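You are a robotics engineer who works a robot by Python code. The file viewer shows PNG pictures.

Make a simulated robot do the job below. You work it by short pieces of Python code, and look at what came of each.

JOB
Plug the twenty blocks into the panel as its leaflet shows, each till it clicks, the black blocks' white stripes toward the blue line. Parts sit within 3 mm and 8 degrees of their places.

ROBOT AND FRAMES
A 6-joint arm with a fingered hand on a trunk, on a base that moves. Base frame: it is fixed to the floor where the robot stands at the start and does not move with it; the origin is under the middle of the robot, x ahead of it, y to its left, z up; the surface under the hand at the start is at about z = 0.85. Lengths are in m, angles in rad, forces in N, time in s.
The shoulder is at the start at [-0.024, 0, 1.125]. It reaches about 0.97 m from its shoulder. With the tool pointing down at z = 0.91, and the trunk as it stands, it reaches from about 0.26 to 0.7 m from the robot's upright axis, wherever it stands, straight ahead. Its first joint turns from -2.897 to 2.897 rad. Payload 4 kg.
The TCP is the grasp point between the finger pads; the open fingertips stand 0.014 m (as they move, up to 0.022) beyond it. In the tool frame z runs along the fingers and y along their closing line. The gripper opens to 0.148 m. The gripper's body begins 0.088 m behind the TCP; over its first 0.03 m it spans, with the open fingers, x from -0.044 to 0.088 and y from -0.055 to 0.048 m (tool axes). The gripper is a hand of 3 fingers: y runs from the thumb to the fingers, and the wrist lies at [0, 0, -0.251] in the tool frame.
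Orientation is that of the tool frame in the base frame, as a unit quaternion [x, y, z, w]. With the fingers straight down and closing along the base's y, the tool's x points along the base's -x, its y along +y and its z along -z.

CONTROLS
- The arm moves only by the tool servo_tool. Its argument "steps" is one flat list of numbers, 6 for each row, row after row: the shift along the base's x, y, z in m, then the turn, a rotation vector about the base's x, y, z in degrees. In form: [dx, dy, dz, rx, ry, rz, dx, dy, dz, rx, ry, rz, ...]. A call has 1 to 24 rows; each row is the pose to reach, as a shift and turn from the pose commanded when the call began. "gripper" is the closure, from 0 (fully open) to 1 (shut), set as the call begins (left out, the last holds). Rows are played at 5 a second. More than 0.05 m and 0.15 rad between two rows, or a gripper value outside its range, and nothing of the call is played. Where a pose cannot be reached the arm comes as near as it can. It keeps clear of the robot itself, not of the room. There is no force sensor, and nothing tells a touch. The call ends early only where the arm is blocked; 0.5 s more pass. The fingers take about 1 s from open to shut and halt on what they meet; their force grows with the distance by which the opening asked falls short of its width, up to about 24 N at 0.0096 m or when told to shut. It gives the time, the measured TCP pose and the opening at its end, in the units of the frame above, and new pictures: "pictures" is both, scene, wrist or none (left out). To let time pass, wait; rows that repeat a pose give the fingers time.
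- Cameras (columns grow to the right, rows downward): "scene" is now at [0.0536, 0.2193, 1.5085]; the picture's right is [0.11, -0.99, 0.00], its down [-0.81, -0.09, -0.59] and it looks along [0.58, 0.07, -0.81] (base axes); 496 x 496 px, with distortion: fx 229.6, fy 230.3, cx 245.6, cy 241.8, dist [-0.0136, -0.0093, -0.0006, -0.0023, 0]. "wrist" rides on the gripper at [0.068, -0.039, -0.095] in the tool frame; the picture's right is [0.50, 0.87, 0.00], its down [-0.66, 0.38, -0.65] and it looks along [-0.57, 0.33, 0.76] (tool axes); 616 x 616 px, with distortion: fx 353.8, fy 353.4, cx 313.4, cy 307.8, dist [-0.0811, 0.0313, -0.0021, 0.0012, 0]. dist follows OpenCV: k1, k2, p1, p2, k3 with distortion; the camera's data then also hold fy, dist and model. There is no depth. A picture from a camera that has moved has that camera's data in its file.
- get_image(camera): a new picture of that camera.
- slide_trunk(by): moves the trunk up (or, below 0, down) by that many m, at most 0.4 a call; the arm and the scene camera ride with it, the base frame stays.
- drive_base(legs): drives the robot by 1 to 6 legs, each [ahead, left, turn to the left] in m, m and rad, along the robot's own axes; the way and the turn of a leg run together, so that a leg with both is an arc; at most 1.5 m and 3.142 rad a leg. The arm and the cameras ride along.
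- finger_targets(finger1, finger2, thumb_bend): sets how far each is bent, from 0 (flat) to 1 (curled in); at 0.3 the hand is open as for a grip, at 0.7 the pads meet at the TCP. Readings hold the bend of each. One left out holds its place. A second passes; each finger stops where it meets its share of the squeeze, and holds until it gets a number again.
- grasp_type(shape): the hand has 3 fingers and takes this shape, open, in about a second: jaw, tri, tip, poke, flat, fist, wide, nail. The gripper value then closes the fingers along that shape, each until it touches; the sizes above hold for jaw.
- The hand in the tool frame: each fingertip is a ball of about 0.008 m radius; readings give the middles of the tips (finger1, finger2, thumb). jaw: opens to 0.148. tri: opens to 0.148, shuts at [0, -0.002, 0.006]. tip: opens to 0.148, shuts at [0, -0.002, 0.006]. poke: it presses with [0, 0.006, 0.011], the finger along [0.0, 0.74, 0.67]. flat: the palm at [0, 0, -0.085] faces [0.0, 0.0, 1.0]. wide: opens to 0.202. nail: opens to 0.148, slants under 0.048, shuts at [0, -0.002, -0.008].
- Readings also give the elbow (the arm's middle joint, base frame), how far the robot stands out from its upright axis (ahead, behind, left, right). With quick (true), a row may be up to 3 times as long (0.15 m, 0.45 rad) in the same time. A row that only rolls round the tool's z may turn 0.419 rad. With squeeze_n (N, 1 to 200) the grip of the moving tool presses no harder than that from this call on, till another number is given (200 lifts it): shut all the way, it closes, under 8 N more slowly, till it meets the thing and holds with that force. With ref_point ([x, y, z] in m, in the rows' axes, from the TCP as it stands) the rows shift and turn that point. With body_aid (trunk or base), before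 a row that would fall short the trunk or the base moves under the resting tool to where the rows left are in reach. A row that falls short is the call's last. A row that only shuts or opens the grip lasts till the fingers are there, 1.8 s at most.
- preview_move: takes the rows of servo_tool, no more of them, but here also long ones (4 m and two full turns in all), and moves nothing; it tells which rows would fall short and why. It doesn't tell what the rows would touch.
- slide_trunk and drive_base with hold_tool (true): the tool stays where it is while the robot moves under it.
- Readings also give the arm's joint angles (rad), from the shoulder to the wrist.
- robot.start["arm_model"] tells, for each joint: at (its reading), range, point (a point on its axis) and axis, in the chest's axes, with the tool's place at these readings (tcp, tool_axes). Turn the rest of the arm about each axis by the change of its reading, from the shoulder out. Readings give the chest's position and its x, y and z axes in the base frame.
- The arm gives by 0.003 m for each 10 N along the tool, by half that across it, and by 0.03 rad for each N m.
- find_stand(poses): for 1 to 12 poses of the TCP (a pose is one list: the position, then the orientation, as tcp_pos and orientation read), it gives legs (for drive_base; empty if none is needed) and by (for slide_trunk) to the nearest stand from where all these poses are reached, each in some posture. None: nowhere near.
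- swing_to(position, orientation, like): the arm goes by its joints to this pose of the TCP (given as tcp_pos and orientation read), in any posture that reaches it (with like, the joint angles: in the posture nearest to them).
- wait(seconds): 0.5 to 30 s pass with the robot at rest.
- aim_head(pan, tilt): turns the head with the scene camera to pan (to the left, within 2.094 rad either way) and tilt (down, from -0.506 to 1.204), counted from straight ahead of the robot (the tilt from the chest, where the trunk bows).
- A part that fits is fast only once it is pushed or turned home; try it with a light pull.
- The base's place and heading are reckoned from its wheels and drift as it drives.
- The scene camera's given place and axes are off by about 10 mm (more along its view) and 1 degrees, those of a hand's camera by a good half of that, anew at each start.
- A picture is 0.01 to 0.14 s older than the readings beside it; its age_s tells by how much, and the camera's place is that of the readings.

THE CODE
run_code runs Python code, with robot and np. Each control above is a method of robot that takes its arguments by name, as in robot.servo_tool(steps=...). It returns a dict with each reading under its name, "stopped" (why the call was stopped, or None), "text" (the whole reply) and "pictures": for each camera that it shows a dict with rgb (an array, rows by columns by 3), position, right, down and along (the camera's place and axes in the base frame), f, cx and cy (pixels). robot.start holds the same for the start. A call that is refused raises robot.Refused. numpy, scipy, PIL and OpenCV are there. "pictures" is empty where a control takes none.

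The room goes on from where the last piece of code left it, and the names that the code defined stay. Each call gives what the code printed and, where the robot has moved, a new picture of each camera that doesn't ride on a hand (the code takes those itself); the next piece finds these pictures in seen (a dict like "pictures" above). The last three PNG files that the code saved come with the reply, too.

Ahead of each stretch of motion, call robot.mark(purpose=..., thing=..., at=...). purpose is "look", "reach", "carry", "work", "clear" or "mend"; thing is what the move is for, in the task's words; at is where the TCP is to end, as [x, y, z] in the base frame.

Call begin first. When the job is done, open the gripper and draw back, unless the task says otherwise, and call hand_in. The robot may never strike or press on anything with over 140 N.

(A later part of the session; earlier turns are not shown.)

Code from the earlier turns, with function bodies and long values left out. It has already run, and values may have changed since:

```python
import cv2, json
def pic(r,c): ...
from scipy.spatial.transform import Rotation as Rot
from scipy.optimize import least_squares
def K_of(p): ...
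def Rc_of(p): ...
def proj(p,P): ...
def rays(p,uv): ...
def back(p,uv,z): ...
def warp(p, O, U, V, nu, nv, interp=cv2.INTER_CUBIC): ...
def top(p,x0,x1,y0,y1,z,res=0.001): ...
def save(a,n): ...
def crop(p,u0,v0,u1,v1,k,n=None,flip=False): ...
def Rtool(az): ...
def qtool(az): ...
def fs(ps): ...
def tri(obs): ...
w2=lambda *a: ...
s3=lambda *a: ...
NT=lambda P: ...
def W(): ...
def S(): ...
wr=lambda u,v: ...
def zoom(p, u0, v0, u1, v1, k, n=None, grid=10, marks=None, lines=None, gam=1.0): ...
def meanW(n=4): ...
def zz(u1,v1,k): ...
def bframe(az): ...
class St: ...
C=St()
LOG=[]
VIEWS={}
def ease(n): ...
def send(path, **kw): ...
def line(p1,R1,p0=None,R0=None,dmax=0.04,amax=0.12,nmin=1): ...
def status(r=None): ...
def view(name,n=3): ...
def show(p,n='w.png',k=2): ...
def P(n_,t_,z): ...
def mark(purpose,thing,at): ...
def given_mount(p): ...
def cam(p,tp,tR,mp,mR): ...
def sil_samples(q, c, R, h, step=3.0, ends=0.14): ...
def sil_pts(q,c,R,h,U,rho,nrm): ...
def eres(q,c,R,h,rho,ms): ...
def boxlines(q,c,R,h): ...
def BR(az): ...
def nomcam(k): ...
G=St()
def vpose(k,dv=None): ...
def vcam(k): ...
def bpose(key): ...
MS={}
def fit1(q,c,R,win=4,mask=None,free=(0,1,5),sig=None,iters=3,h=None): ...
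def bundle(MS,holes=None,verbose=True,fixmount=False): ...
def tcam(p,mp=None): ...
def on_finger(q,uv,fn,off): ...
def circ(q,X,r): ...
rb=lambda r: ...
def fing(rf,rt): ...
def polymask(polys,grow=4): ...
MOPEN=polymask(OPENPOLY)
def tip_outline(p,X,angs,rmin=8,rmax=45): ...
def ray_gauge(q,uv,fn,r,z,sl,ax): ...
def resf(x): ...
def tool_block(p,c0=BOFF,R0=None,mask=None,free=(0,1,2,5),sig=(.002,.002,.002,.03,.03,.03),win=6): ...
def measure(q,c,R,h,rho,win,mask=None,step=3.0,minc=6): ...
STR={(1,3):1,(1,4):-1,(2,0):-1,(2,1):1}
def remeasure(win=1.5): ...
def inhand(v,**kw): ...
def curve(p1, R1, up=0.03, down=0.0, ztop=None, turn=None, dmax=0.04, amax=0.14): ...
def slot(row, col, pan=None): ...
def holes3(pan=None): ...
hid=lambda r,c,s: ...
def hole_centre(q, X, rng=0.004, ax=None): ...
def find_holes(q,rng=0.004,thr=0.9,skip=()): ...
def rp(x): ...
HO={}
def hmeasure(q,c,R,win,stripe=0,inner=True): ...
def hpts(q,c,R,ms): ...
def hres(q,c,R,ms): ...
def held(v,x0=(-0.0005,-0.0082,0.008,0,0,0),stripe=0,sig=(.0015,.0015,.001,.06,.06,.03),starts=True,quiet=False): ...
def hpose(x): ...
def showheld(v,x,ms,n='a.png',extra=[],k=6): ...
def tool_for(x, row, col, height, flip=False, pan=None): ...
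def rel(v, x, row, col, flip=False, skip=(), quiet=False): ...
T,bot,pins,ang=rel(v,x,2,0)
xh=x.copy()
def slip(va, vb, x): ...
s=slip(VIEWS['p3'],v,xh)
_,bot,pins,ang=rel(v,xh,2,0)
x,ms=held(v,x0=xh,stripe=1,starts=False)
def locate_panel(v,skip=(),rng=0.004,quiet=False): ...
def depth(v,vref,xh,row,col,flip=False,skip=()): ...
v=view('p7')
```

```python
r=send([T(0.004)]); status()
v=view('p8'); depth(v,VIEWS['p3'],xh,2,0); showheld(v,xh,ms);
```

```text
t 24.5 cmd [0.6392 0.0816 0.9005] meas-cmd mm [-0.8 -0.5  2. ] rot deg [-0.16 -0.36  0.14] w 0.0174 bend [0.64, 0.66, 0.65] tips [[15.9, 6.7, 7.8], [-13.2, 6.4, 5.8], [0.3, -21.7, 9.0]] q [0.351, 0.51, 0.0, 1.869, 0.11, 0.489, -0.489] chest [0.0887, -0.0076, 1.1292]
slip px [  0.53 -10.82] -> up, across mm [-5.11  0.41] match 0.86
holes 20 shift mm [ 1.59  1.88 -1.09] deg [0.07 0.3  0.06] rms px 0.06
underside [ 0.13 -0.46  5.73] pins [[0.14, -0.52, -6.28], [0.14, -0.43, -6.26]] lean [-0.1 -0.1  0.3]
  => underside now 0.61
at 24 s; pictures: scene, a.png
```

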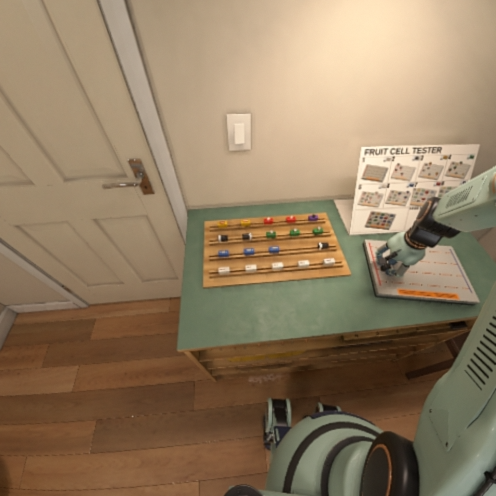

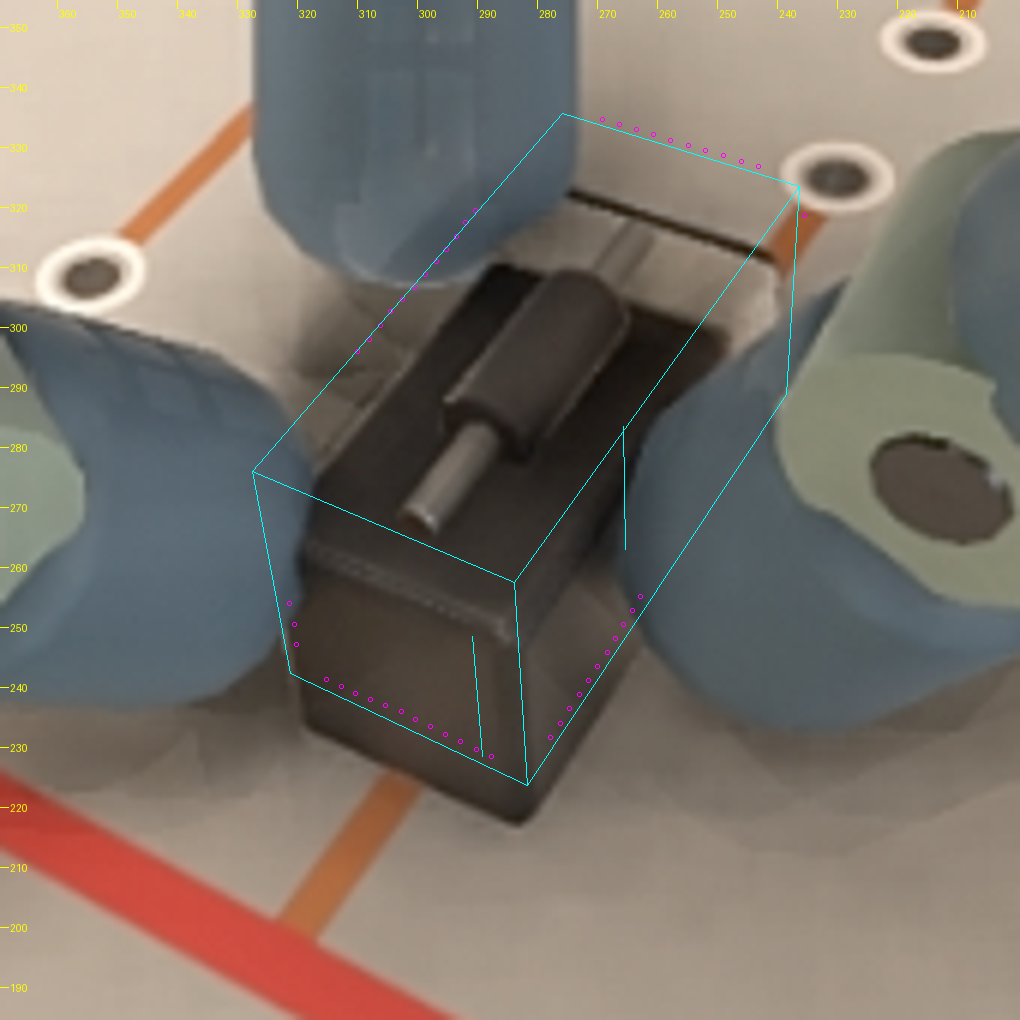

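```python
# tray grid from the fitted blocks
keys=[k for k in G.blk if k not in((3,0),(3,1))]
A=np.array([[1,k[0],k[1]] for k in keys],float); G.grid=np.linalg.lstsq(A,np.array([G.blk[k][:2] for k in keys]),rcond=None)[0]
print(G.grid.round(4),np.linalg.norm(G.grid[1:],axis=1),np.abs(A@G.grid-np.array([G.blk[k][:2] for k in keys])).max())
G.taz=np.degrees(np.arctan2(G.grid[2,1],G.grid[2,0]))+90; print(G.taz)
tray=lambda k:np.r_[np.array([1,k[0],k[1]])@G.grid,G.zt-G.h[2]]
BOFF=np.array([0,-0.0084,0.0083]); PLACED=[(2,0)]; HOV=0.022
def release(thing):
    mark('clear',thing,C.p); return fing(21,29)
def grasp_pose(c,az,lean=None):
    R=Rtool(az) if lean is None else lean@Rtool(az)
    return c-R@BOFF,R
def reach(key,thing,flip=False,turn=None,lean=None,up=0.022):
    tp,tR=grasp_pose(tray(key),G.taz+(180 if flip else 0),lean)
    path=curve(tp+[0,0,HOV],tR,up=up,down=0.004,ztop=0.955,turn=turn); t=send(path,preview=True)
    if 'every row' not in t: print(t); raise RuntimeError('reach')
    mark('reach',thing,tp); send(path); status()
def sight(v,key,flip=False,n=None):
    q=cam(v,*v['cmd'],G.mp,G.mR); G.stripe=STR.get(key,0); best=None; B=BR(G.taz); c0=tray(key)
    for d in [(0,0)]+[(a,b) for a in(-.0015,.0015) for b in(-.0015,.0015)]:
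        c,R,ms,e=fit1(q,c0+B@np.array([d[0],d[1],0]),B,win=4,mask=MOPEN,free=(0,1,2,5),sig=[.002,.002,.0005,1,1,.008],iters=3)
        sc=(np.minimum(1,ms['g']/15)*np.exp(-0.5*(e/0.5)**2)).sum()
        if best is None or sc>best[0]: best=(sc,c,R,ms,e)
    G.stripe=0; sc,c,R,ms,e=best; az=np.degrees(np.arctan2(R[1,1],R[0,1]))
    print('sight',key,'off (right, away, up) mm',(B.T@(c-c0)*1e3).round(2),'az',az.round(1),'score',round(sc,1),len(e),'in tool',(v['cmd'][1].T@(c-v['cmd'][0])*1e3).round(1))
    if n: zoom(v,200,150,370,355,4,n,lines=boxlines(q,c,R,G.h),marks=ms['m'],gam=0.7)
    return c,az
release('black block'); status()
v=view('p9'); zoom(v,200,185,370,355,5,'b.png',gam=0.7)
reach((1,4),'black block')
v=view('h14'); c,az=sight(v,(1,4),n='a.png')
```

```text
[[ 0.3395  0.5008]
 [ 0.0499  0.0413]
 [ 0.054  -0.0654]] [0.06479149 0.08482318] 0.00038118381216445396
39.55643374942908
t 25.8 cmd [0.6392 0.0816 0.9005] meas-cmd mm [0.6 0.8 1.4] rot deg [-0.11 -0.26  0.14] w 0.0295 bend [0.63, 0.63, 0.59] tips [[17.8, 9.9, 6.0], [-18.0, 10.9, 6.4], [0.5, -30.0, 6.8]] q [0.351, 0.511, 0.0, 1.869, 0.112, 0.485, -0.492] chest [0.0918, -0.0084, 1.1285]
t 28.2 cmd [0.612  0.2859 0.9139] meas-cmd mm [-0.3  1.4  1.9] rot deg [-0.1   0.05  0.13] w 0.03 bend [0.63, 0.63, 0.57] tips [[18.2, 11.4, 6.2], [-18.0, 10.9, 6.4], [0.5, -30.5, 6.4]] q [-0.028, 0.634, 0.0, 1.538, -0.009, 0.838, -0.171] chest [0.0919, -0.0083, 1.1285]
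sight (1, 4) off (right, away, up) mm [-0.28  0.03 -0.74] az 40.1 score 30.6 35 in tool [ 0.3 -8.4 31. ]
at 28 s; pictures: scene, b.png, a.png
```

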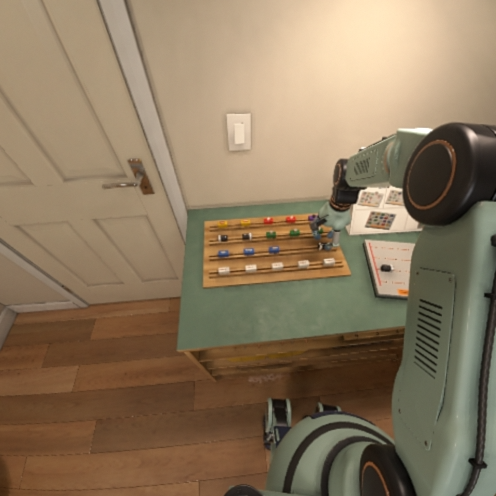

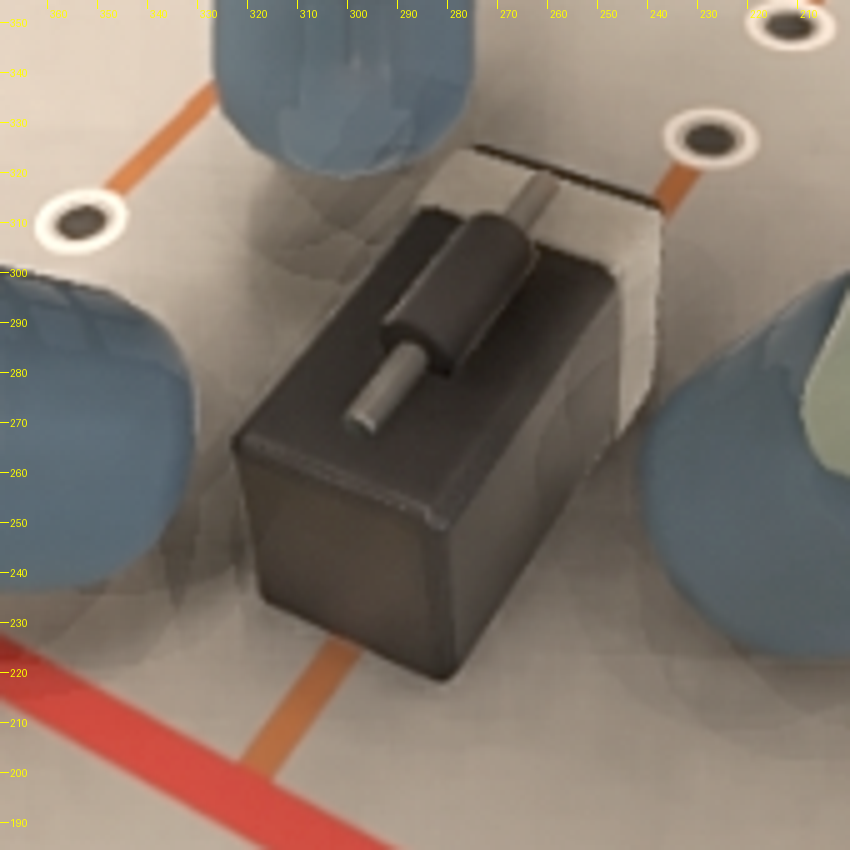

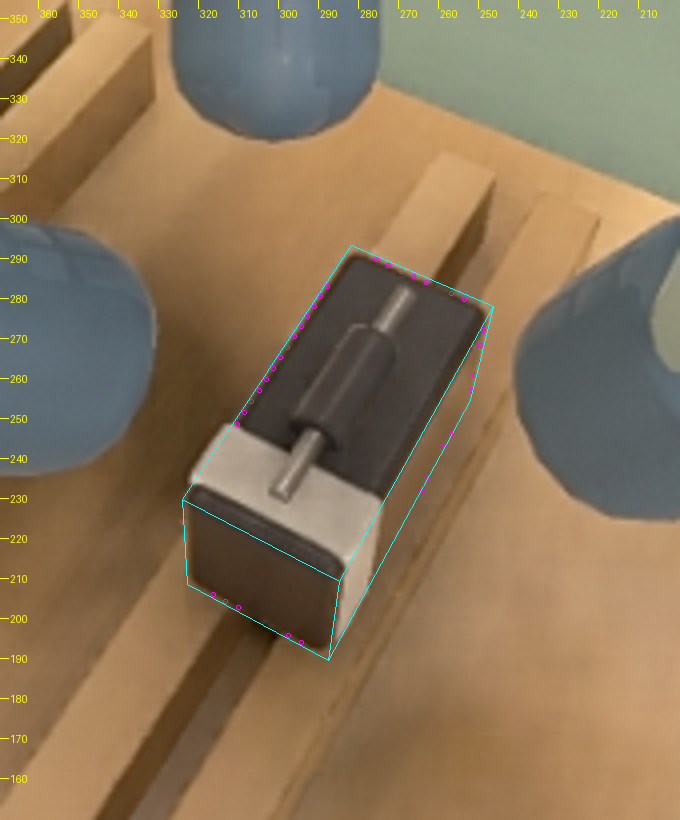

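```python
def grip(key,thing,c,flip=False,lean=None,stripe=0,tag=None):
    tp,tR=grasp_pose(c,G.taz+(180 if flip else 0),lean); mark('reach',thing,tp)
    d=tp-C.p; send([(C.p+d*np.array([a,a,b]),tR) for a,b in((0.7,0.4),(1,0.8),(1,1))]); status()
    v=view(f'g{key}'); c2,az=sight(v,key,flip); off=v['cmd'][1].T@(c2-v['cmd'][0])-BOFF
    if np.abs(off[:2]).max()>0.0022: print('OFF',off); return None
    fing(12,21); status()
    v=view(f'c{key}'); r0=Rot.from_matrix(tR.T@Rtool(G.taz+(180 if flip else 0))).as_rotvec()
    x,ms=held(v,x0=np.r_[BOFF+off*[1,0,1],r0],stripe=stripe,sig=(.0015,.001,.0007,.05,.03,.03)); showheld(v,x,ms,'a.png',k=5); return x
xh=grip((1,4),'black block',c,stripe=-1)
```

```text
t 29.2 cmd [0.6118 0.2861 0.8911] meas-cmd mm [ 0.2  1.  -0.9] rot deg [-0.1   0.05  0.13] w 0.03 bend [0.63, 0.63, 0.57] tips [[18.2, 11.4, 6.2], [-18.0, 10.9, 6.4], [0.5, -30.5, 6.4]] q [-0.028, 0.674, 0.0, 1.543, -0.009, 0.792, -0.169] chest [0.0919, -0.0084, 1.1285]
sight (1, 4) off (right, away, up) mm [ 0.28  0.11 -0.06] az 40.3 score 23.8 27 in tool [-0.6 -8.3  7.6]
t 30.5 cmd [0.6118 0.2861 0.8911] meas-cmd mm [-0.1  0.7 -0.7] rot deg [-0.1   0.05  0.13] w 0.015 bend [0.67, 0.67, 0.64] tips [[10.8, 6.8, 5.8], [-11.5, 6.7, 5.8], [0.2, -21.5, 6.7]] q [-0.028, 0.674, 0.0, 1.543, -0.009, 0.794, -0.169] chest [0.0917, -0.0084, 1.1285]
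held [-0.54 -7.14  7.93] [ 0.2 -0.2 -0.5] score 29.2 edge res [0.0, 0.0, 0.1, 0.2, 0.1, -1.9, None, None, None]
at 30 s; pictures: scene, a.png
```

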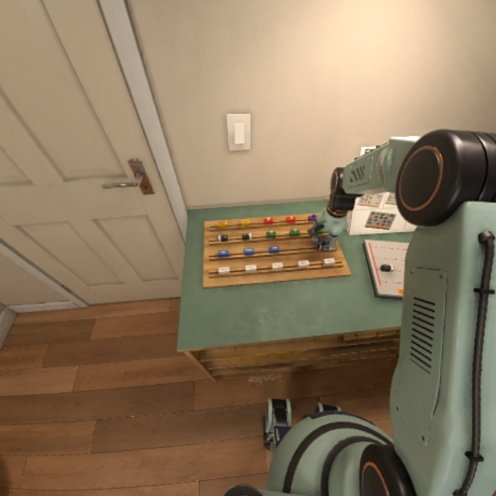

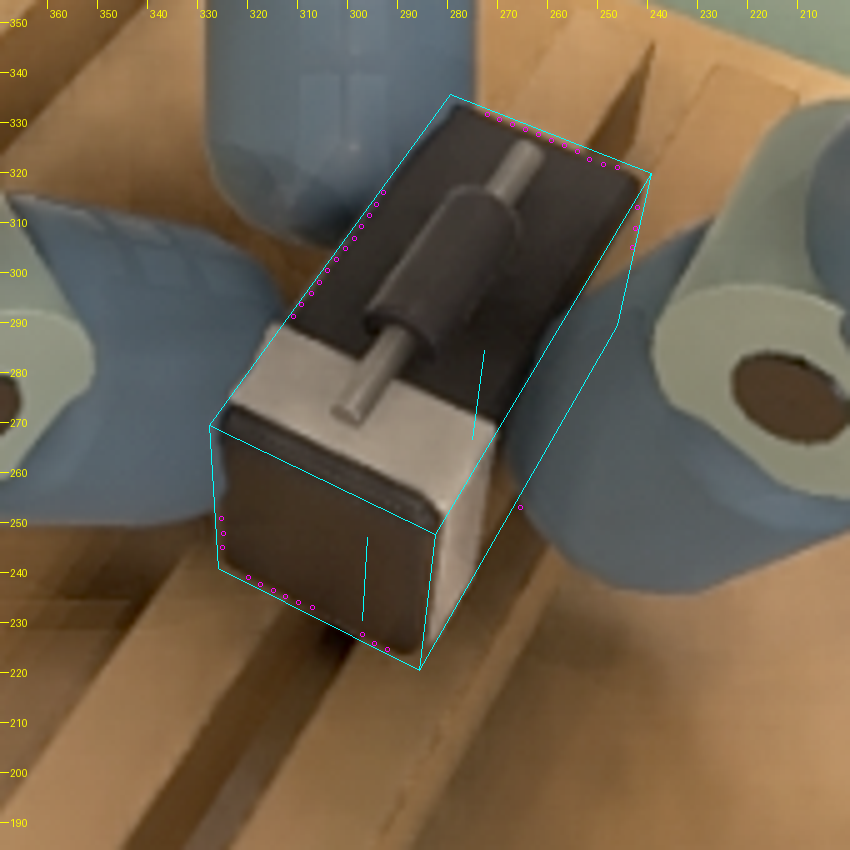

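```python
BOFF[1]=-0.0077
G.pan[:3]+=[0.0012,0.0017,0.0]
def carry(thing,xh,row,col,flip=False,turn=None,height=0.017,down=0.022):
    tp,tR=tool_for(xh,row,col,height,flip)
    if turn is not None:
        tR=Rtool(G.pan[3]+(180 if flip else 0)); tp=slot(row,col)+[0,0,height+G.h[2]]-tR@xh[:3]
        y0=np.degrees(np.arctan2(C.R[1,1],C.R[0,1])); y1=np.degrees(np.arctan2(tR[1,1],tR[0,1])); turn=turn+(y1-y0-turn+180)%360-180
    path=curve(tp,tR,up=0.03,down=down,ztop=0.965,turn=turn,amax=0.14 if turn is None else 0.33); t=send(path,preview=True)
    if 'every row' not in t: print(t); raise RuntimeError('carry')
    mark('carry',thing,tp-[0,0,height]); send(path); print('rows',len(path)); status()
carry('black block',xh,3,2,flip=True,turn=-191)
v=view('a32'); x,ms=held(v,x0=xh,stripe=-1,sig=(.001,.001,.0007,.04,.04,.03)); T,bot,pins,ang=rel(v,x,3,2,True,PLACED)
showheld(v,x,ms,k=5); show(v)
```

```text
would fall short: row 13, 14, 15 (row 13: joint 6 at its end (1 is at the shoulder); short by 0.005 m and 0.785 rad; another posture of the arm reaches the last pose; with body_aid the robot looks for a place from which the rows are in reach)
fingertips at the last pose, as now bent (base frame): [[0.64, -0.056, 0.907], [0.629, -0.036, 0.907], [0.659, -0.033, 0.906]]
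Traceback (most recent call last):
  File "code35", line 12, in <module>
    carry('black block',xh,3,2,flip=True,turn=-191)
    ~~~~~^^^^^^^^^^^^^^^^^^^^^^^^^^^^^^^^^^^^^^^^^^
  File "code35", line 10, in carry
    if 'every row' not in t: print(t); raise RuntimeError('carry')
                                       ^^^^^^^^^^^^^^^^^^^^^^^^^^^
RuntimeError: carry
at 30 s; pictures: scene
```

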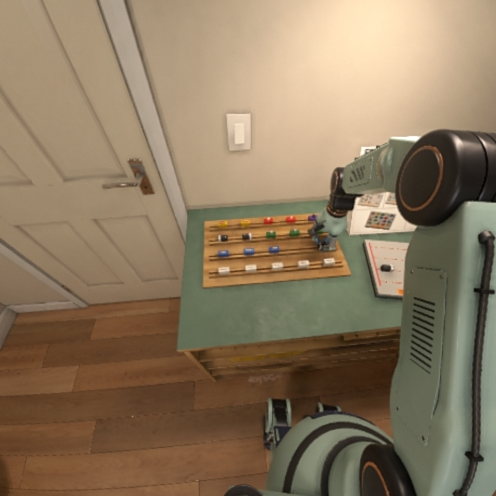

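```python
def send(path,**kw):
    steps=[]; prev=np.zeros(3)
    for p,R in path:
        rv=Rot.from_matrix(R@C.R.T).as_rotvec(); a=np.linalg.norm(rv)
        if a>1e-6:
            alt=rv/a*(a-2*np.pi)
            if np.linalg.norm(alt-prev)<np.linalg.norm(rv-prev): rv=alt
        prev=rv; steps+=list(np.array(p)-C.p)+list(np.degrees(rv))
    steps=[float(v) for v in steps]
    if kw.pop('preview',False): return robot.preview_move(steps=steps)['text']
    r=robot.servo_tool(steps=steps,**kw)
    C.p=np.array(path[-1][0],float); C.R=path[-1][1]; C.last=r
    LOG.append((C.p.copy(),C.R.copy(),{k:v for k,v in r.items() if k!='pictures'}))
    if r['stopped']: print('STOPPED',r['stopped']); raise RuntimeError('stopped')
    return r
carry('black block',xh,3,2,flip=True,turn=-191)
v=view('a32'); x,ms=held(v,x0=xh,stripe=-1,sig=(.001,.001,.0007,.04,.04,.03)); T,bot,pins,ang=rel(v,x,3,2,True,PLACED)
showheld(v,x,ms,k=5); show(v)
```

```text
Traceback (most recent call last):
  File "code36", line 17, in <module>
    carry('black block',xh,3,2,flip=True,turn=-191)
    ~~~~~^^^^^^^^^^^^^^^^^^^^^^^^^^^^^^^^^^^^^^^^^^
  File "code35", line 11, in carry
    mark('carry',thing,tp-[0,0,height]); send(path); print('rows',len(path)); status()
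                                         ~~~~^^^^^^
  File "code36", line 12, in send
    r=robot.servo_tool(steps=steps,**kw)
Refused: row 3 steps farther than a row can; nothing moved
at 30 s; pictures: scene
```

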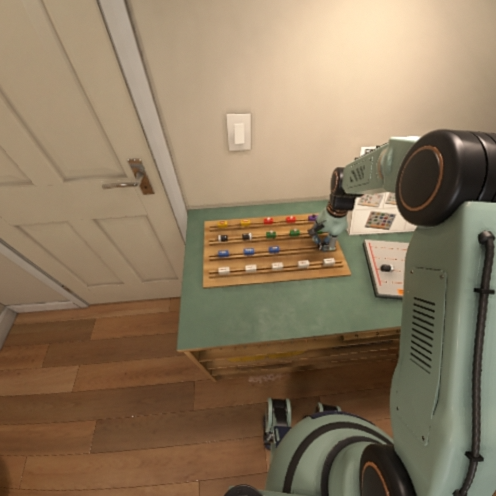

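```python
def curve_turn(p1,R1,turn,up=0.03,down=0.02,ztop=0.965,first=0.016):
    # a long roll spread evenly over rows 2..n, the first row only lifts
    y0=np.degrees(np.arctan2(C.R[1,1],C.R[0,1])); y1=np.degrees(np.arctan2(R1[1,1],R1[0,1])); turn=turn+(y1-y0-turn+180)%360-180
    Rz=lambda u:Rot.from_euler('z',u*turn,degrees=True).as_matrix(); rest=Rot.from_matrix(R1@(Rz(1)@C.R).T).as_rotvec()
    n=int(np.ceil(np.hypot(np.radians(turn),np.linalg.norm(rest))/0.147))
    base=curve(p1,C.R,up=up,down=down,ztop=ztop,dmax=0.02); pts=np.array([C.p]+[p for p,_ in base])
    L=np.r_[0,np.cumsum(np.linalg.norm(np.diff(pts,axis=0),axis=1))]; i0=np.interp(first,L,np.arange(len(L)))
    out=[]
    for k,t in enumerate(np.linspace(i0,len(L)-1,n+1)):
        u=k/n; out.append((np.array([np.interp(t,np.arange(len(L)),pts[:,i]) for i in range(3)]),Rot.from_rotvec(u*rest).as_matrix()@Rz(u)@C.R))
    out[-1]=(np.array(p1),R1); return out
def carry(thing,xh,row,col,flip=False,turn=None,height=0.017,down=0.022):
    tp,tR=tool_for(xh,row,col,height,flip)
    path=curve(tp,tR,up=0.03,down=down,ztop=0.965) if turn is None else curve_turn(tp,tR,turn,down=down)
    t=send(path,preview=True)
    if 'every row' not in t: print(t); raise RuntimeError('carry')
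    mark('carry',thing,tp-[0,0,height]); send(path); print('rows',len(path)); status()
carry('black block',xh,3,2,flip=True,turn=-191)
v=view('a32'); x,ms=held(v,x0=xh,stripe=-1,sig=(.001,.001,.0007,.04,.04,.03)); T,bot,pins,ang=rel(v,x,3,2,True,PLACED)
showheld(v,x,ms,k=5); show(v)
```

```text
rows 24
t 35.8 cmd [ 0.6407 -0.0442  0.9127] meas-cmd mm [ 1.9  2.1 -1.2] rot deg [ 0.07 -0.09 -0.03] w 0.0146 bend [0.68, 0.67, 0.61] tips [[10.6, 5.7, 5.0], [-11.0, 7.2, 5.9], [-0.1, -22.8, 4.6]] q [0.588, 0.569, 0.0, 1.721, 0.105, 0.742, 2.487] chest [0.0917, -0.0084, 1.1285]
held [-0.44 -8.13  7.1 ] [ 4.5 -1.4 -1.5] score 35.6 edge res [-0.1, -0.0, -0.1, 0.3, -0.1, -0.1, None, None, None]
holes 11 shift mm [-3.61  1.44  0.21] deg [-0.03  0.16  0.19] rms px 0.04
underside [-2.94 -4.19 17.69] pins [[-2.69, -5.27, 5.53], [-2.69, -4.99, 5.92]] lean [-4.5 -1.2  0.8]
at 36 s; pictures: scene, a.png, w.png
```

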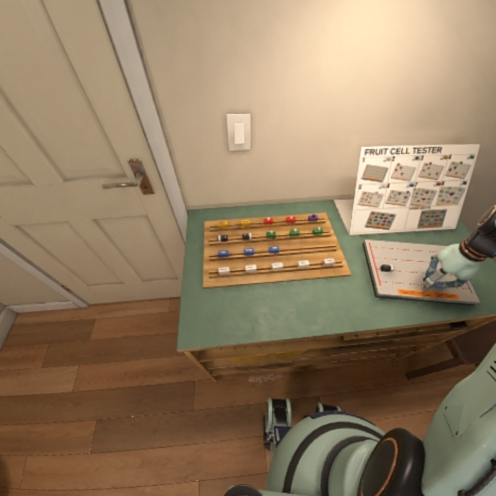

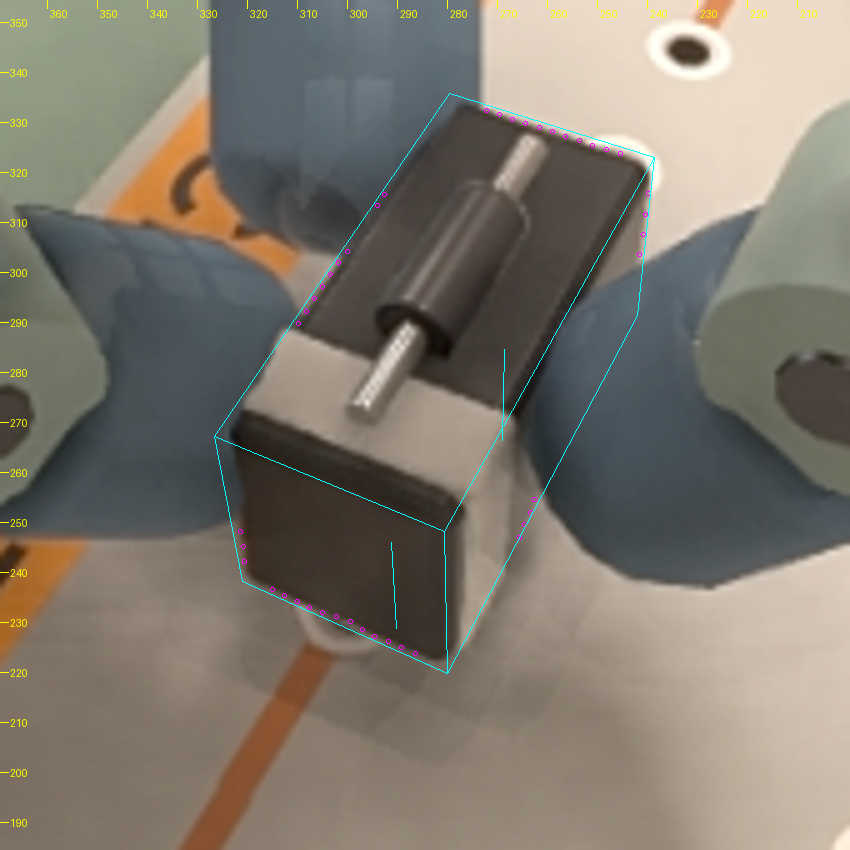

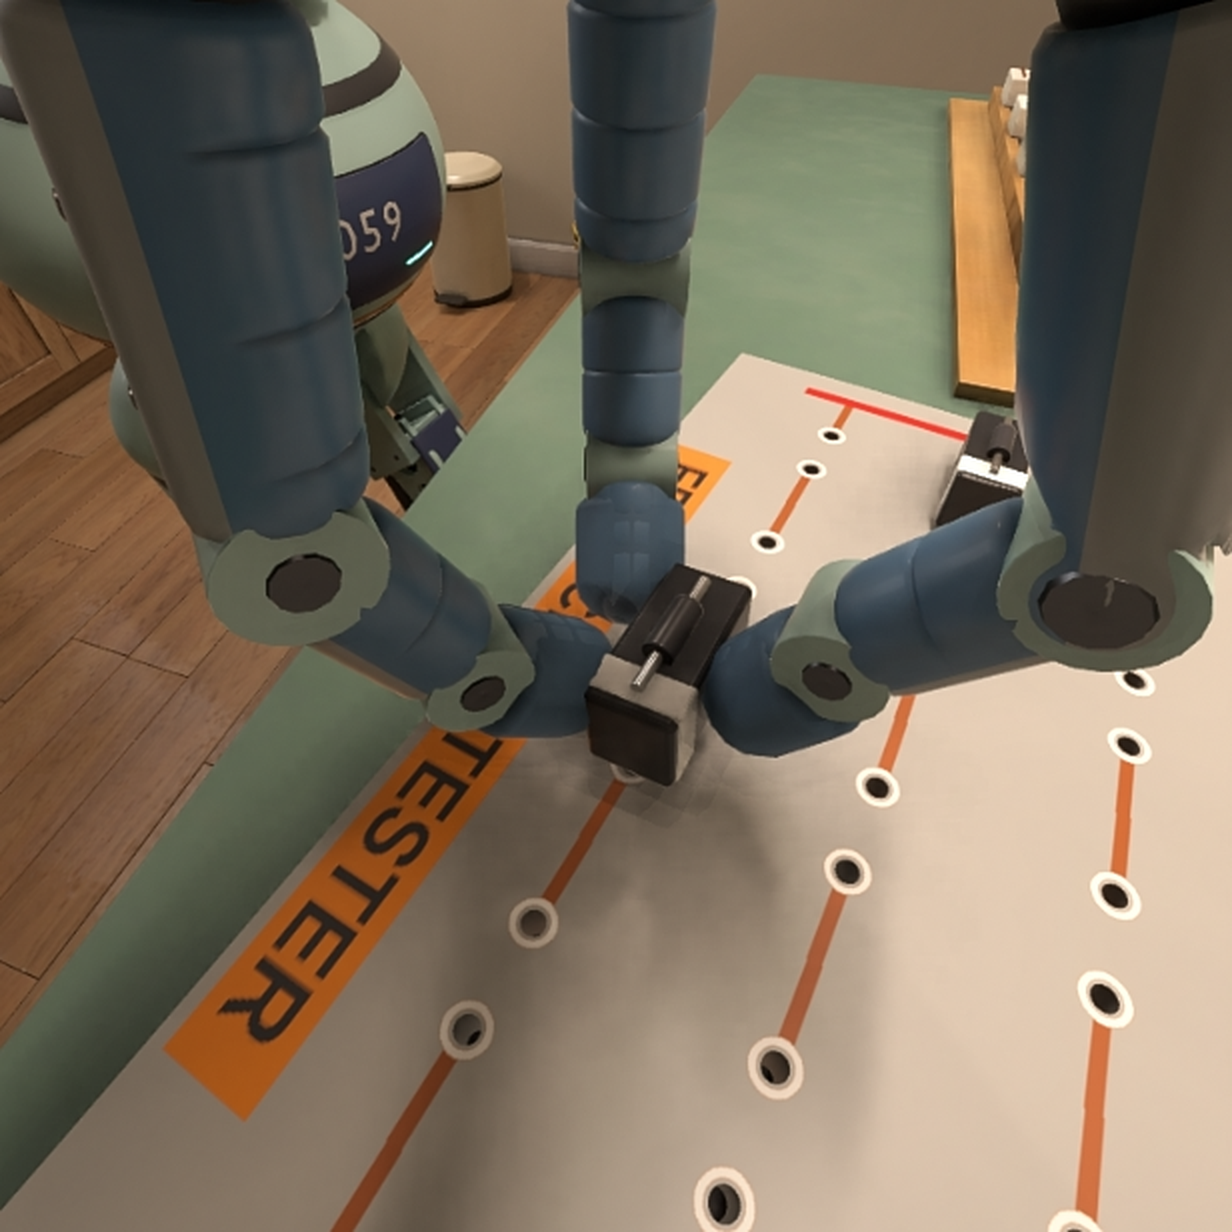

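```python
for k in('p2','p3','p4','a32'): HO[k]=VIEWS[k]['holes']
o=bundle(MS,HO); print(G.pan.round(4))
def regrid():
    G.grid=np.linalg.lstsq(A,np.array([G.blk[k][:2] for k in keys]),rcond=None)[0]; G.taz=np.degrees(np.arctan2(G.grid[2,1],G.grid[2,0]))+90
    print('grid',G.grid.round(4).tolist(),np.linalg.norm(G.grid[1:],axis=1).round(4),G.taz.round(2))
regrid()
for k,st,x0 in(('c(1, 4)',-1,xh),('a32',-1,x)): x_,ms=held(VIEWS[k],x0=x0,stripe=st,sig=(.002,.002,.001,.04,.04,.03))
x=x_; T,bot,pins,ang=rel(v,x,3,2,True,PLACED)
print(sight(VIEWS['g(1, 4)'],(1,4)))
```

```text
cost 103.19204453803556 1257 mount [ 68.7 -36.1 -95. ] sd [0.6 0.6 3.1] rot [-0.08 -0.04 -0.71] dims [33.62 15.7  17.36] rho 1.01 zt 0.8962 sd 0.0031
a32 [0.3 0.1 0.1] [-0.03 -0.22 -0.05]
g1 [ 0.1 -0.5 -0.2] [-0.06  0.13  0.21]
p1 [-0.1  1.1 -0.4] [0.23 0.1  0.13]
p2 [-0.  -0.7 -0.2] [-0.15 -0.02 -0.16]
p3 [-0.3 -0.2 -0. ] [ 0.06 -0.24 -0.18]
p4 [-0.1 -0.3  0. ] [-0.01 -0.19  0.16]
v0 [-0.6 -0.1 -0.5] [-0.01  0.1  -0.03]
v1 [0.3 0.5 0.4] [ 0.01 -0.11 -0.13]
v2 [0.5 0.  0.8] [-0.12  0.05  0.1 ]
[ 7.02700e-01 -8.00000e-03  8.84200e-01  2.84404e+01  5.39000e-02
  4.39000e-02  1.89000e-02]
grid [[0.339, 0.5001], [0.0499, 0.0413], [0.054, -0.0653]] [0.0648 0.0847] 39.6
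held [-0.31 -7.69  4.61] [-0.  -1.7 -0.3] score 23.3 edge res [0.0, -0.1, 0.4, 0.3, 0.0, -2.1, None, None, None]
held [ 0.03 -8.9   3.29] [ 4.5 -1.4 -1.5] score 31.5 edge res [-0.1, -0.0, -0.1, 0.2, -0.1, -0.1, None, None, None]
holes 11 shift mm [-0.26 -0.07 -0.08] deg [0.02 0.26 0.05] rms px 0.04
underside [-2.38 -3.97 16.69] pins [[-2.14, -5.05, 4.56], [-2.15, -4.78, 4.9]] lean [-4.5 -1.1  0.8]
sight (1, 4) off (right, away, up) mm [ 0.01 -0.03 -0.23] az 40.3 score 23.6 27 in tool [-0.1 -9.1  3.8]
(array([0.60489149, 0.28023582, 0.88730779]), np.float64(40.28977142954654))
at 36 s; pictures: none, as the robot has not moved
```

```python
G.extra=lambda:np.array([(G.mp[2]+0.0915)/0.0001])
dz=-0.0915-G.mp[2]; G.mp[2]+=dz; G.zt-=dz; G.pan[2]-=dz
o=bundle(MS,HO,verbose=False); print((G.mp*1e3).round(1),G.pan.round(4),G.zt); regrid()
x_,ms=held(VIEWS['c(1, 4)'],x0=xh+[0.0002,-0.0006,0,0,0,0],stripe=-1,sig=(.002,.002,.001,.04,.04,.03))
x,ms=held(v,x0=x+[0,0,0.0035,0,0,0],stripe=-1,sig=(.002,.002,.001,.04,.04,.03)); T,bot,pins,ang=rel(v,x,3,2,True,PLACED)
BOFF[1]=-0.0083
xh=x.copy(); r=send(line(*T(0.0138),nmin=2,amax=0.04)); status()
v=view('b32'); slip(VIEWS['a32'],v,xh); x,ms=held(v,x0=xh,stripe=-1,starts=False,sig=(.001,.001,.0007,.03,.02,.02)); T,bot,pins,ang=rel(v,x,3,2,True,PLACED)
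zoom(v,255,195,335,275,10,'a.png',gam=0.7);
```

```text
[ 68.7 -36.4 -91.5] [ 7.02800e-01 -7.90000e-03  8.80700e-01  2.84731e+01  5.38000e-02
  4.38000e-02  1.89000e-02] 0.892814870218101
grid [[0.3389, 0.4998], [0.0498, 0.0413], [0.054, -0.0652]] [0.0647 0.0847] 39.64
held [-0.24 -7.97  7.91] [ 0.2 -1.1 -0.3] score 29.2 edge res [0.0, -0.0, 0.2, 0.2, 0.0, None, None, None, None]
held [ 0.05 -9.12  6.7 ] [ 4.4 -1.2 -1.6] score 38.9 edge res [-0.1, -0.0, -0.1, 0.3, -0.0, -0.0, None, None, None]
holes 11 shift mm [-0.29 -0.11 -0.08] deg [0.02 0.26 0.05] rms px 0.04
underside [-2.43 -3.96 16.71] pins [[-2.24, -5.05, 4.61], [-2.24, -4.75, 4.88]] lean [-4.5 -0.8  0.9]
t 36.7 cmd [ 0.637  -0.043   0.9105] meas-cmd mm [ 0.2  3.6 -0.3] rot deg [-0.06 -0.19 -0.15] w 0.0146 bend [0.68, 0.67, 0.61] tips [[10.6, 5.7, 5.0], [-11.0, 7.2, 5.9], [-0.1, -22.8, 4.6]] q [0.559, 0.592, 0.0, 1.681, 0.016, 0.812, 2.595] chest [0.0919, -0.0082, 1.1285]
slip px [0.05 0.02] -> up, across mm [0.   0.02] match 0.99
held [ 0.05 -9.13  6.68] [ 4.6 -1.1 -1.7] score 33.2 edge res [-0.0, -0.0, -0.1, 0.1, -0.1, 2.1, None, None, None]
holes 11 shift mm [ 0.36 -0.03 -0.14] deg [0.1  0.29 0.02] rms px 0.05
underside [ 0.2   0.58 13.88] pins [[0.16, 0.52, 1.92], [0.16, 0.56, 1.85]] lean [-0.2  0.2  0.1]
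at 37 s; pictures: scene, a.png
```

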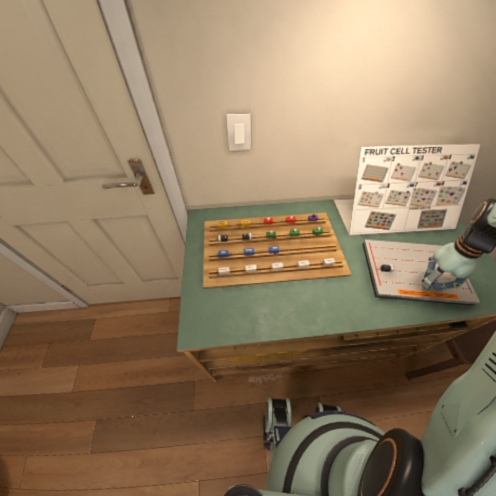

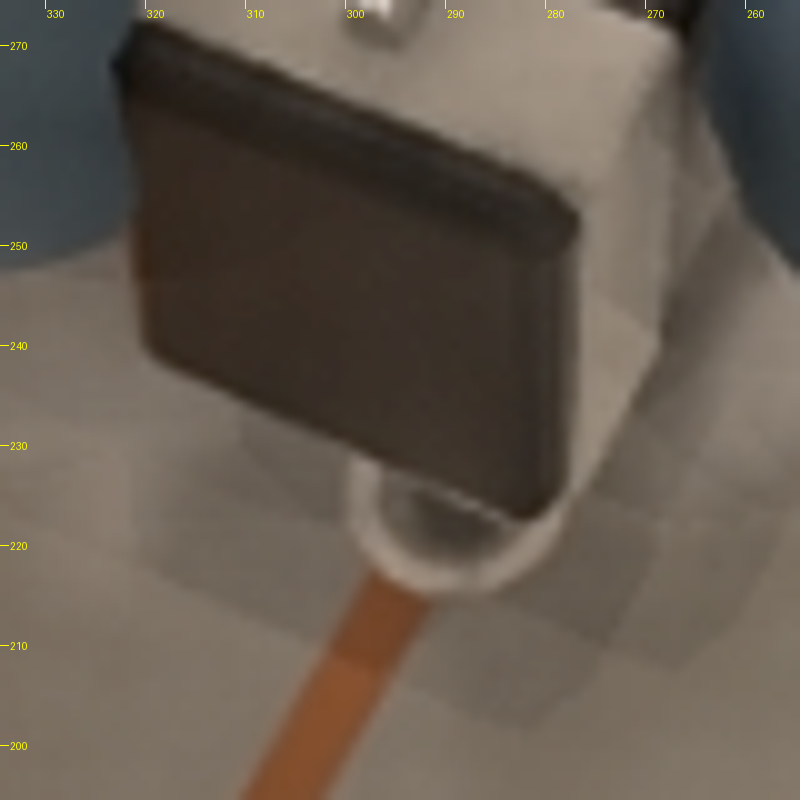

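```python
xh=x.copy(); vref=v; mark('work','black block',T(0)[0])
r=send([T(0.011),T(0.007),T(0.004),T(0.0015)]); status()
v=view('c32'); h1=depth(v,vref,xh,3,2,True,PLACED)
if h1<0.006:
    r=send([T(-0.0015),T(-0.004)]); status()
    v=view('d32'); depth(v,vref,xh,3,2,True,PLACED)
showheld(v,xh,ms,k=5);
```

```text
t 37.8 cmd [ 0.6376 -0.0429  0.8982] meas-cmd mm [1.2 1.2 0.5] rot deg [-0.01 -0.   -0.03] w 0.0147 bend [0.68, 0.67, 0.61] tips [[10.6, 5.7, 5.0], [-11.1, 6.0, 6.3], [-0.1, -22.8, 4.6]] q [0.559, 0.618, 0.0, 1.676, 0.017, 0.799, 2.592] chest [0.0919, -0.0083, 1.1285]
slip px [0.17 0.34] -> up, across mm [0.14 0.06] match 0.92
holes 9 shift mm [ 1.09  0.59 -0.46] deg [ 0.08  0.09 -0.09] rms px 0.03
underside [-0.1   1.03  1.79] pins [[-0.08, 1.04, -10.23], [-0.08, 1.08, -10.19]] lean [ 0.2 -0.1  0.1]
  => underside now 1.93
t 38.7 cmd [ 0.6375 -0.0429  0.8927] meas-cmd mm [0.8 1.8 2.6] rot deg [-0.03 -0.25  0.07] w 0.0167 bend [0.67, 0.67, 0.64] tips [[11.6, 7.7, 5.4], [-11.0, 7.5, 5.6], [0.3, -21.9, 7.7]] q [0.559, 0.621, 0.0, 1.679, 0.021, 0.787, 2.59] chest [0.0917, -0.0081, 1.1286]
slip px [-0.36  2.52] -> up, across mm [ 1.33 -0.15] match 0.88
holes 9 shift mm [ 0.57  0.34 -2.9 ] deg [ 0.08  0.34 -0.13] rms px 0.04
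underside [-0.13  0.42 -1.23] pins [[-0.13, 0.38, -13.23], [-0.13, 0.43, -13.24]] lean [-0.1  0.   0.2]
  => underside now 0.1
at 39 s; pictures: scene, a.png
```

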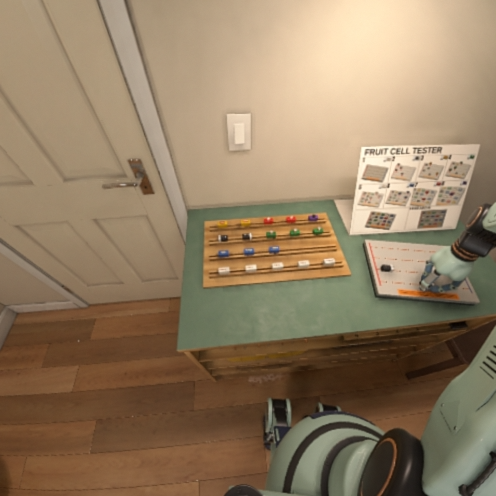

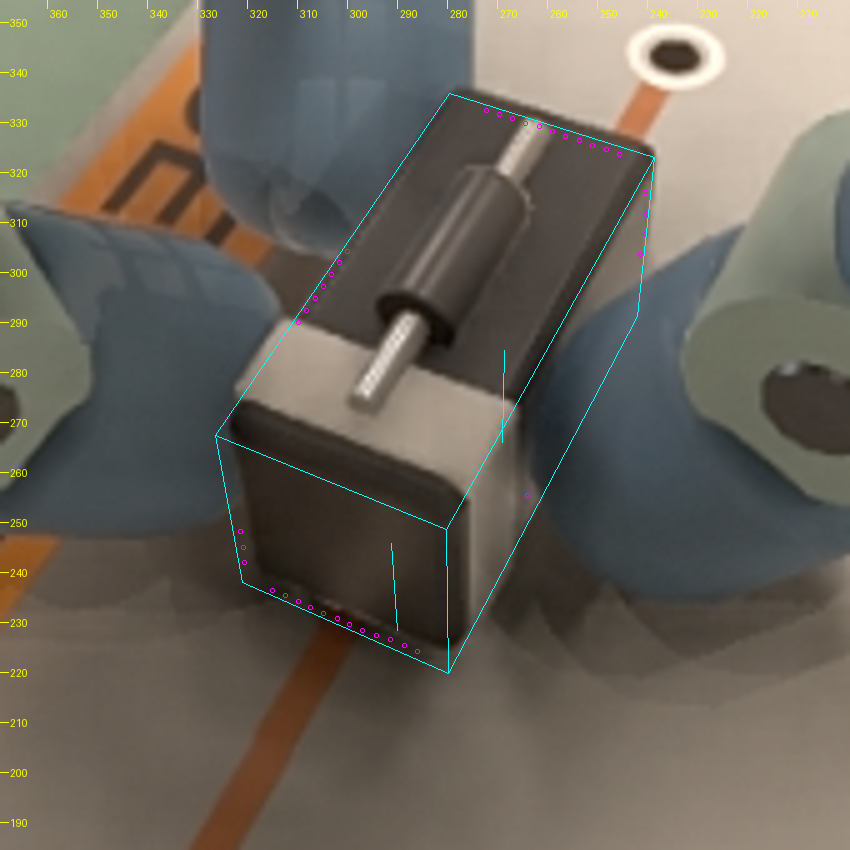

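```python
r=send([T(0.0),T(0.003)]); status()
v=view('e32'); depth(v,vref,xh,3,2,True,PLACED); showheld(v,xh,ms,k=5);
```

```text
t 39.6 cmd [ 0.6376 -0.0429  0.8997] meas-cmd mm [-0.8  2.4  0.7] rot deg [-0.07 -0.1  -0.03] w 0.0173 bend [0.67, 0.68, 0.6] tips [[11.8, 6.6, 6.0], [-9.5, 6.1, 6.5], [-0.4, -22.8, 4.6]] q [0.559, 0.616, 0.0, 1.676, 0.017, 0.801, 2.594] chest [0.0918, -0.0083, 1.1285]
slip px [-2.8  -5.81] -> up, across mm [-2.43 -0.98] match 0.92
holes 9 shift mm [1.41 0.66 0.38] deg [ 0.11  0.08 -0.12] rms px 0.06
underside [-0.02  1.35  2.46] pins [[-0.0, 1.36, -9.56], [-0.0, 1.41, -9.53]] lean [ 0.2 -0.1  0.1]
  => underside now 0.03
at 40 s; pictures: scene, a.png
```

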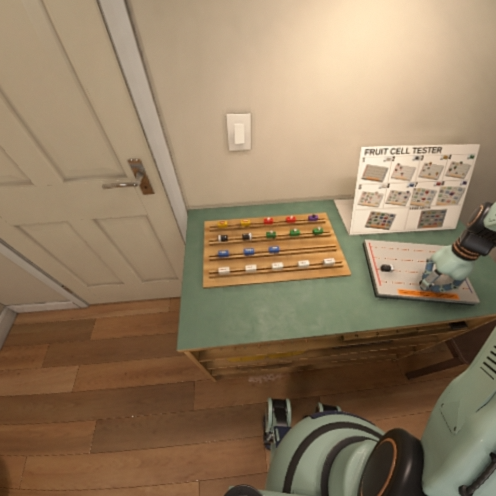

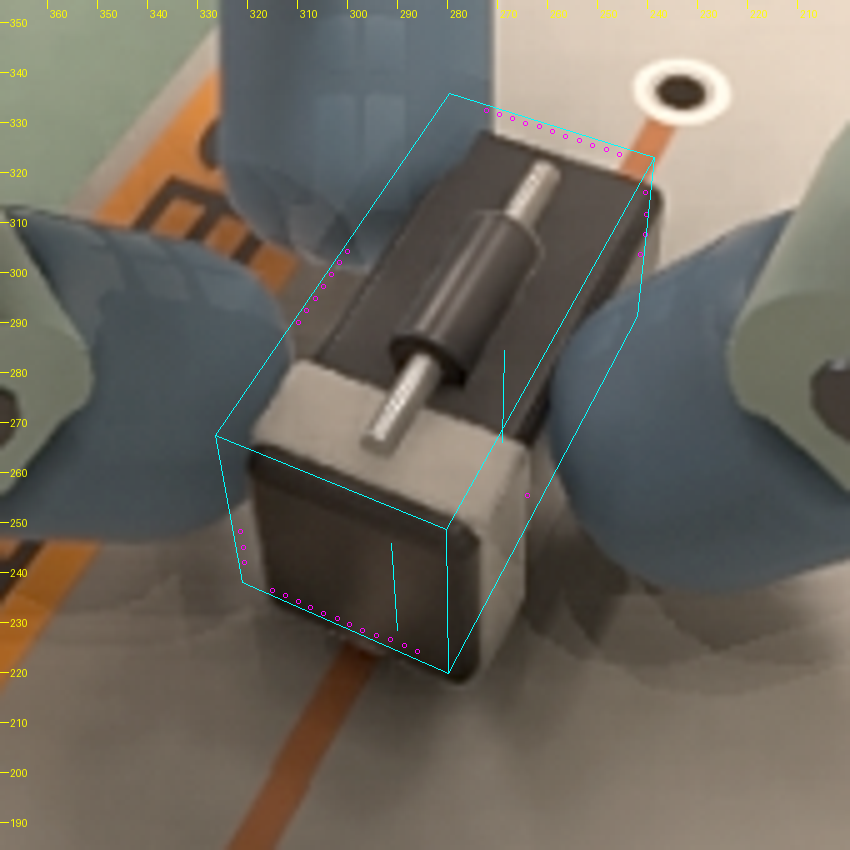

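```python
PLACED.append((3,2))
def reach(key,thing,flip=False,turn=None,lean=None,up=0.022):
    tp,tR=grasp_pose(tray(key),G.taz+(180 if flip else 0),lean)
    path=curve(tp+[0,0,HOV],tR,up=up,down=0.006,ztop=0.955) if turn is None else curve_turn(tp+[0,0,HOV],tR,turn,up=up+0.005,down=0.006,ztop=0.955,first=0.02)
    t=send(path,preview=True)
    if 'every row' not in t: print(t); raise RuntimeError('reach')
    mark('reach',thing,tp); send(path); print('rows',len(path)); status()
release('black block'); view('f32')
reach((2,1),'black block',turn=191)
v=view('h21'); c,az=sight(v,(2,1),n='b.png'); show(v)
assert np.linalg.norm(c-tray((2,1)))<0.004
xh=grip((2,1),'black block',c,stripe=1)
```

```text
rows 24
t 45.9 cmd [0.499  0.5225 0.9144] meas-cmd mm [ 0.6  0.4 -0.9] rot deg [-0.05  0.15  0.05] w 0.03 bend [0.63, 0.63, 0.58] tips [[18.9, 9.5, 5.6], [-18.2, 11.1, 5.9], [-0.2, -29.7, 6.0]] q [-0.452, 0.833, 0.0, 1.164, -0.065, 1.026, 0.276] chest [0.092, -0.0084, 1.1285]
sight (2, 1) off (right, away, up) mm [-0.71  1.11  0.21] az 39.8 score 42.6 44 in tool [ 0.7 -7.2 30.1]
t 46.8 cmd [0.4994 0.5237 0.8926] meas-cmd mm [1.  1.1 0.5] rot deg [0.1  0.21 0.05] w 0.03 bend [0.63, 0.63, 0.58] tips [[18.9, 9.5, 5.6], [-18.2, 11.1, 5.9], [-0.2, -29.7, 6.0]] q [-0.45, 0.871, 0.0, 1.155, -0.065, 0.997, 0.279] chest [0.0918, -0.0084, 1.1285]
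sight (2, 1) off (right, away, up) mm [-0.22 -0.21  0.04] az 40.0 score 46.2 50 in tool [-0.5 -9.6  8.5]
t 48.0 cmd [0.4994 0.5237 0.8926] meas-cmd mm [1.  1.1 0.8] rot deg [0.15 0.05 0.05] w 0.0152 bend [0.67, 0.67, 0.62] tips [[11.2, 7.2, 6.7], [-11.4, 7.2, 5.4], [0.4, -20.7, 5.6]] q [-0.45, 0.871, 0.0, 1.155, -0.065, 0.997, 0.279] chest [0.0918, -0.0084, 1.1285]
held [-0.42 -8.44  8.13] [ 4.8 -0.4  0.5] score 30.7 edge res [-0.1, -0.0, -1.2, 0.3, -0.0, None, None, None, None]
at 48 s; pictures: scene, b.png, w.png, a.png
```

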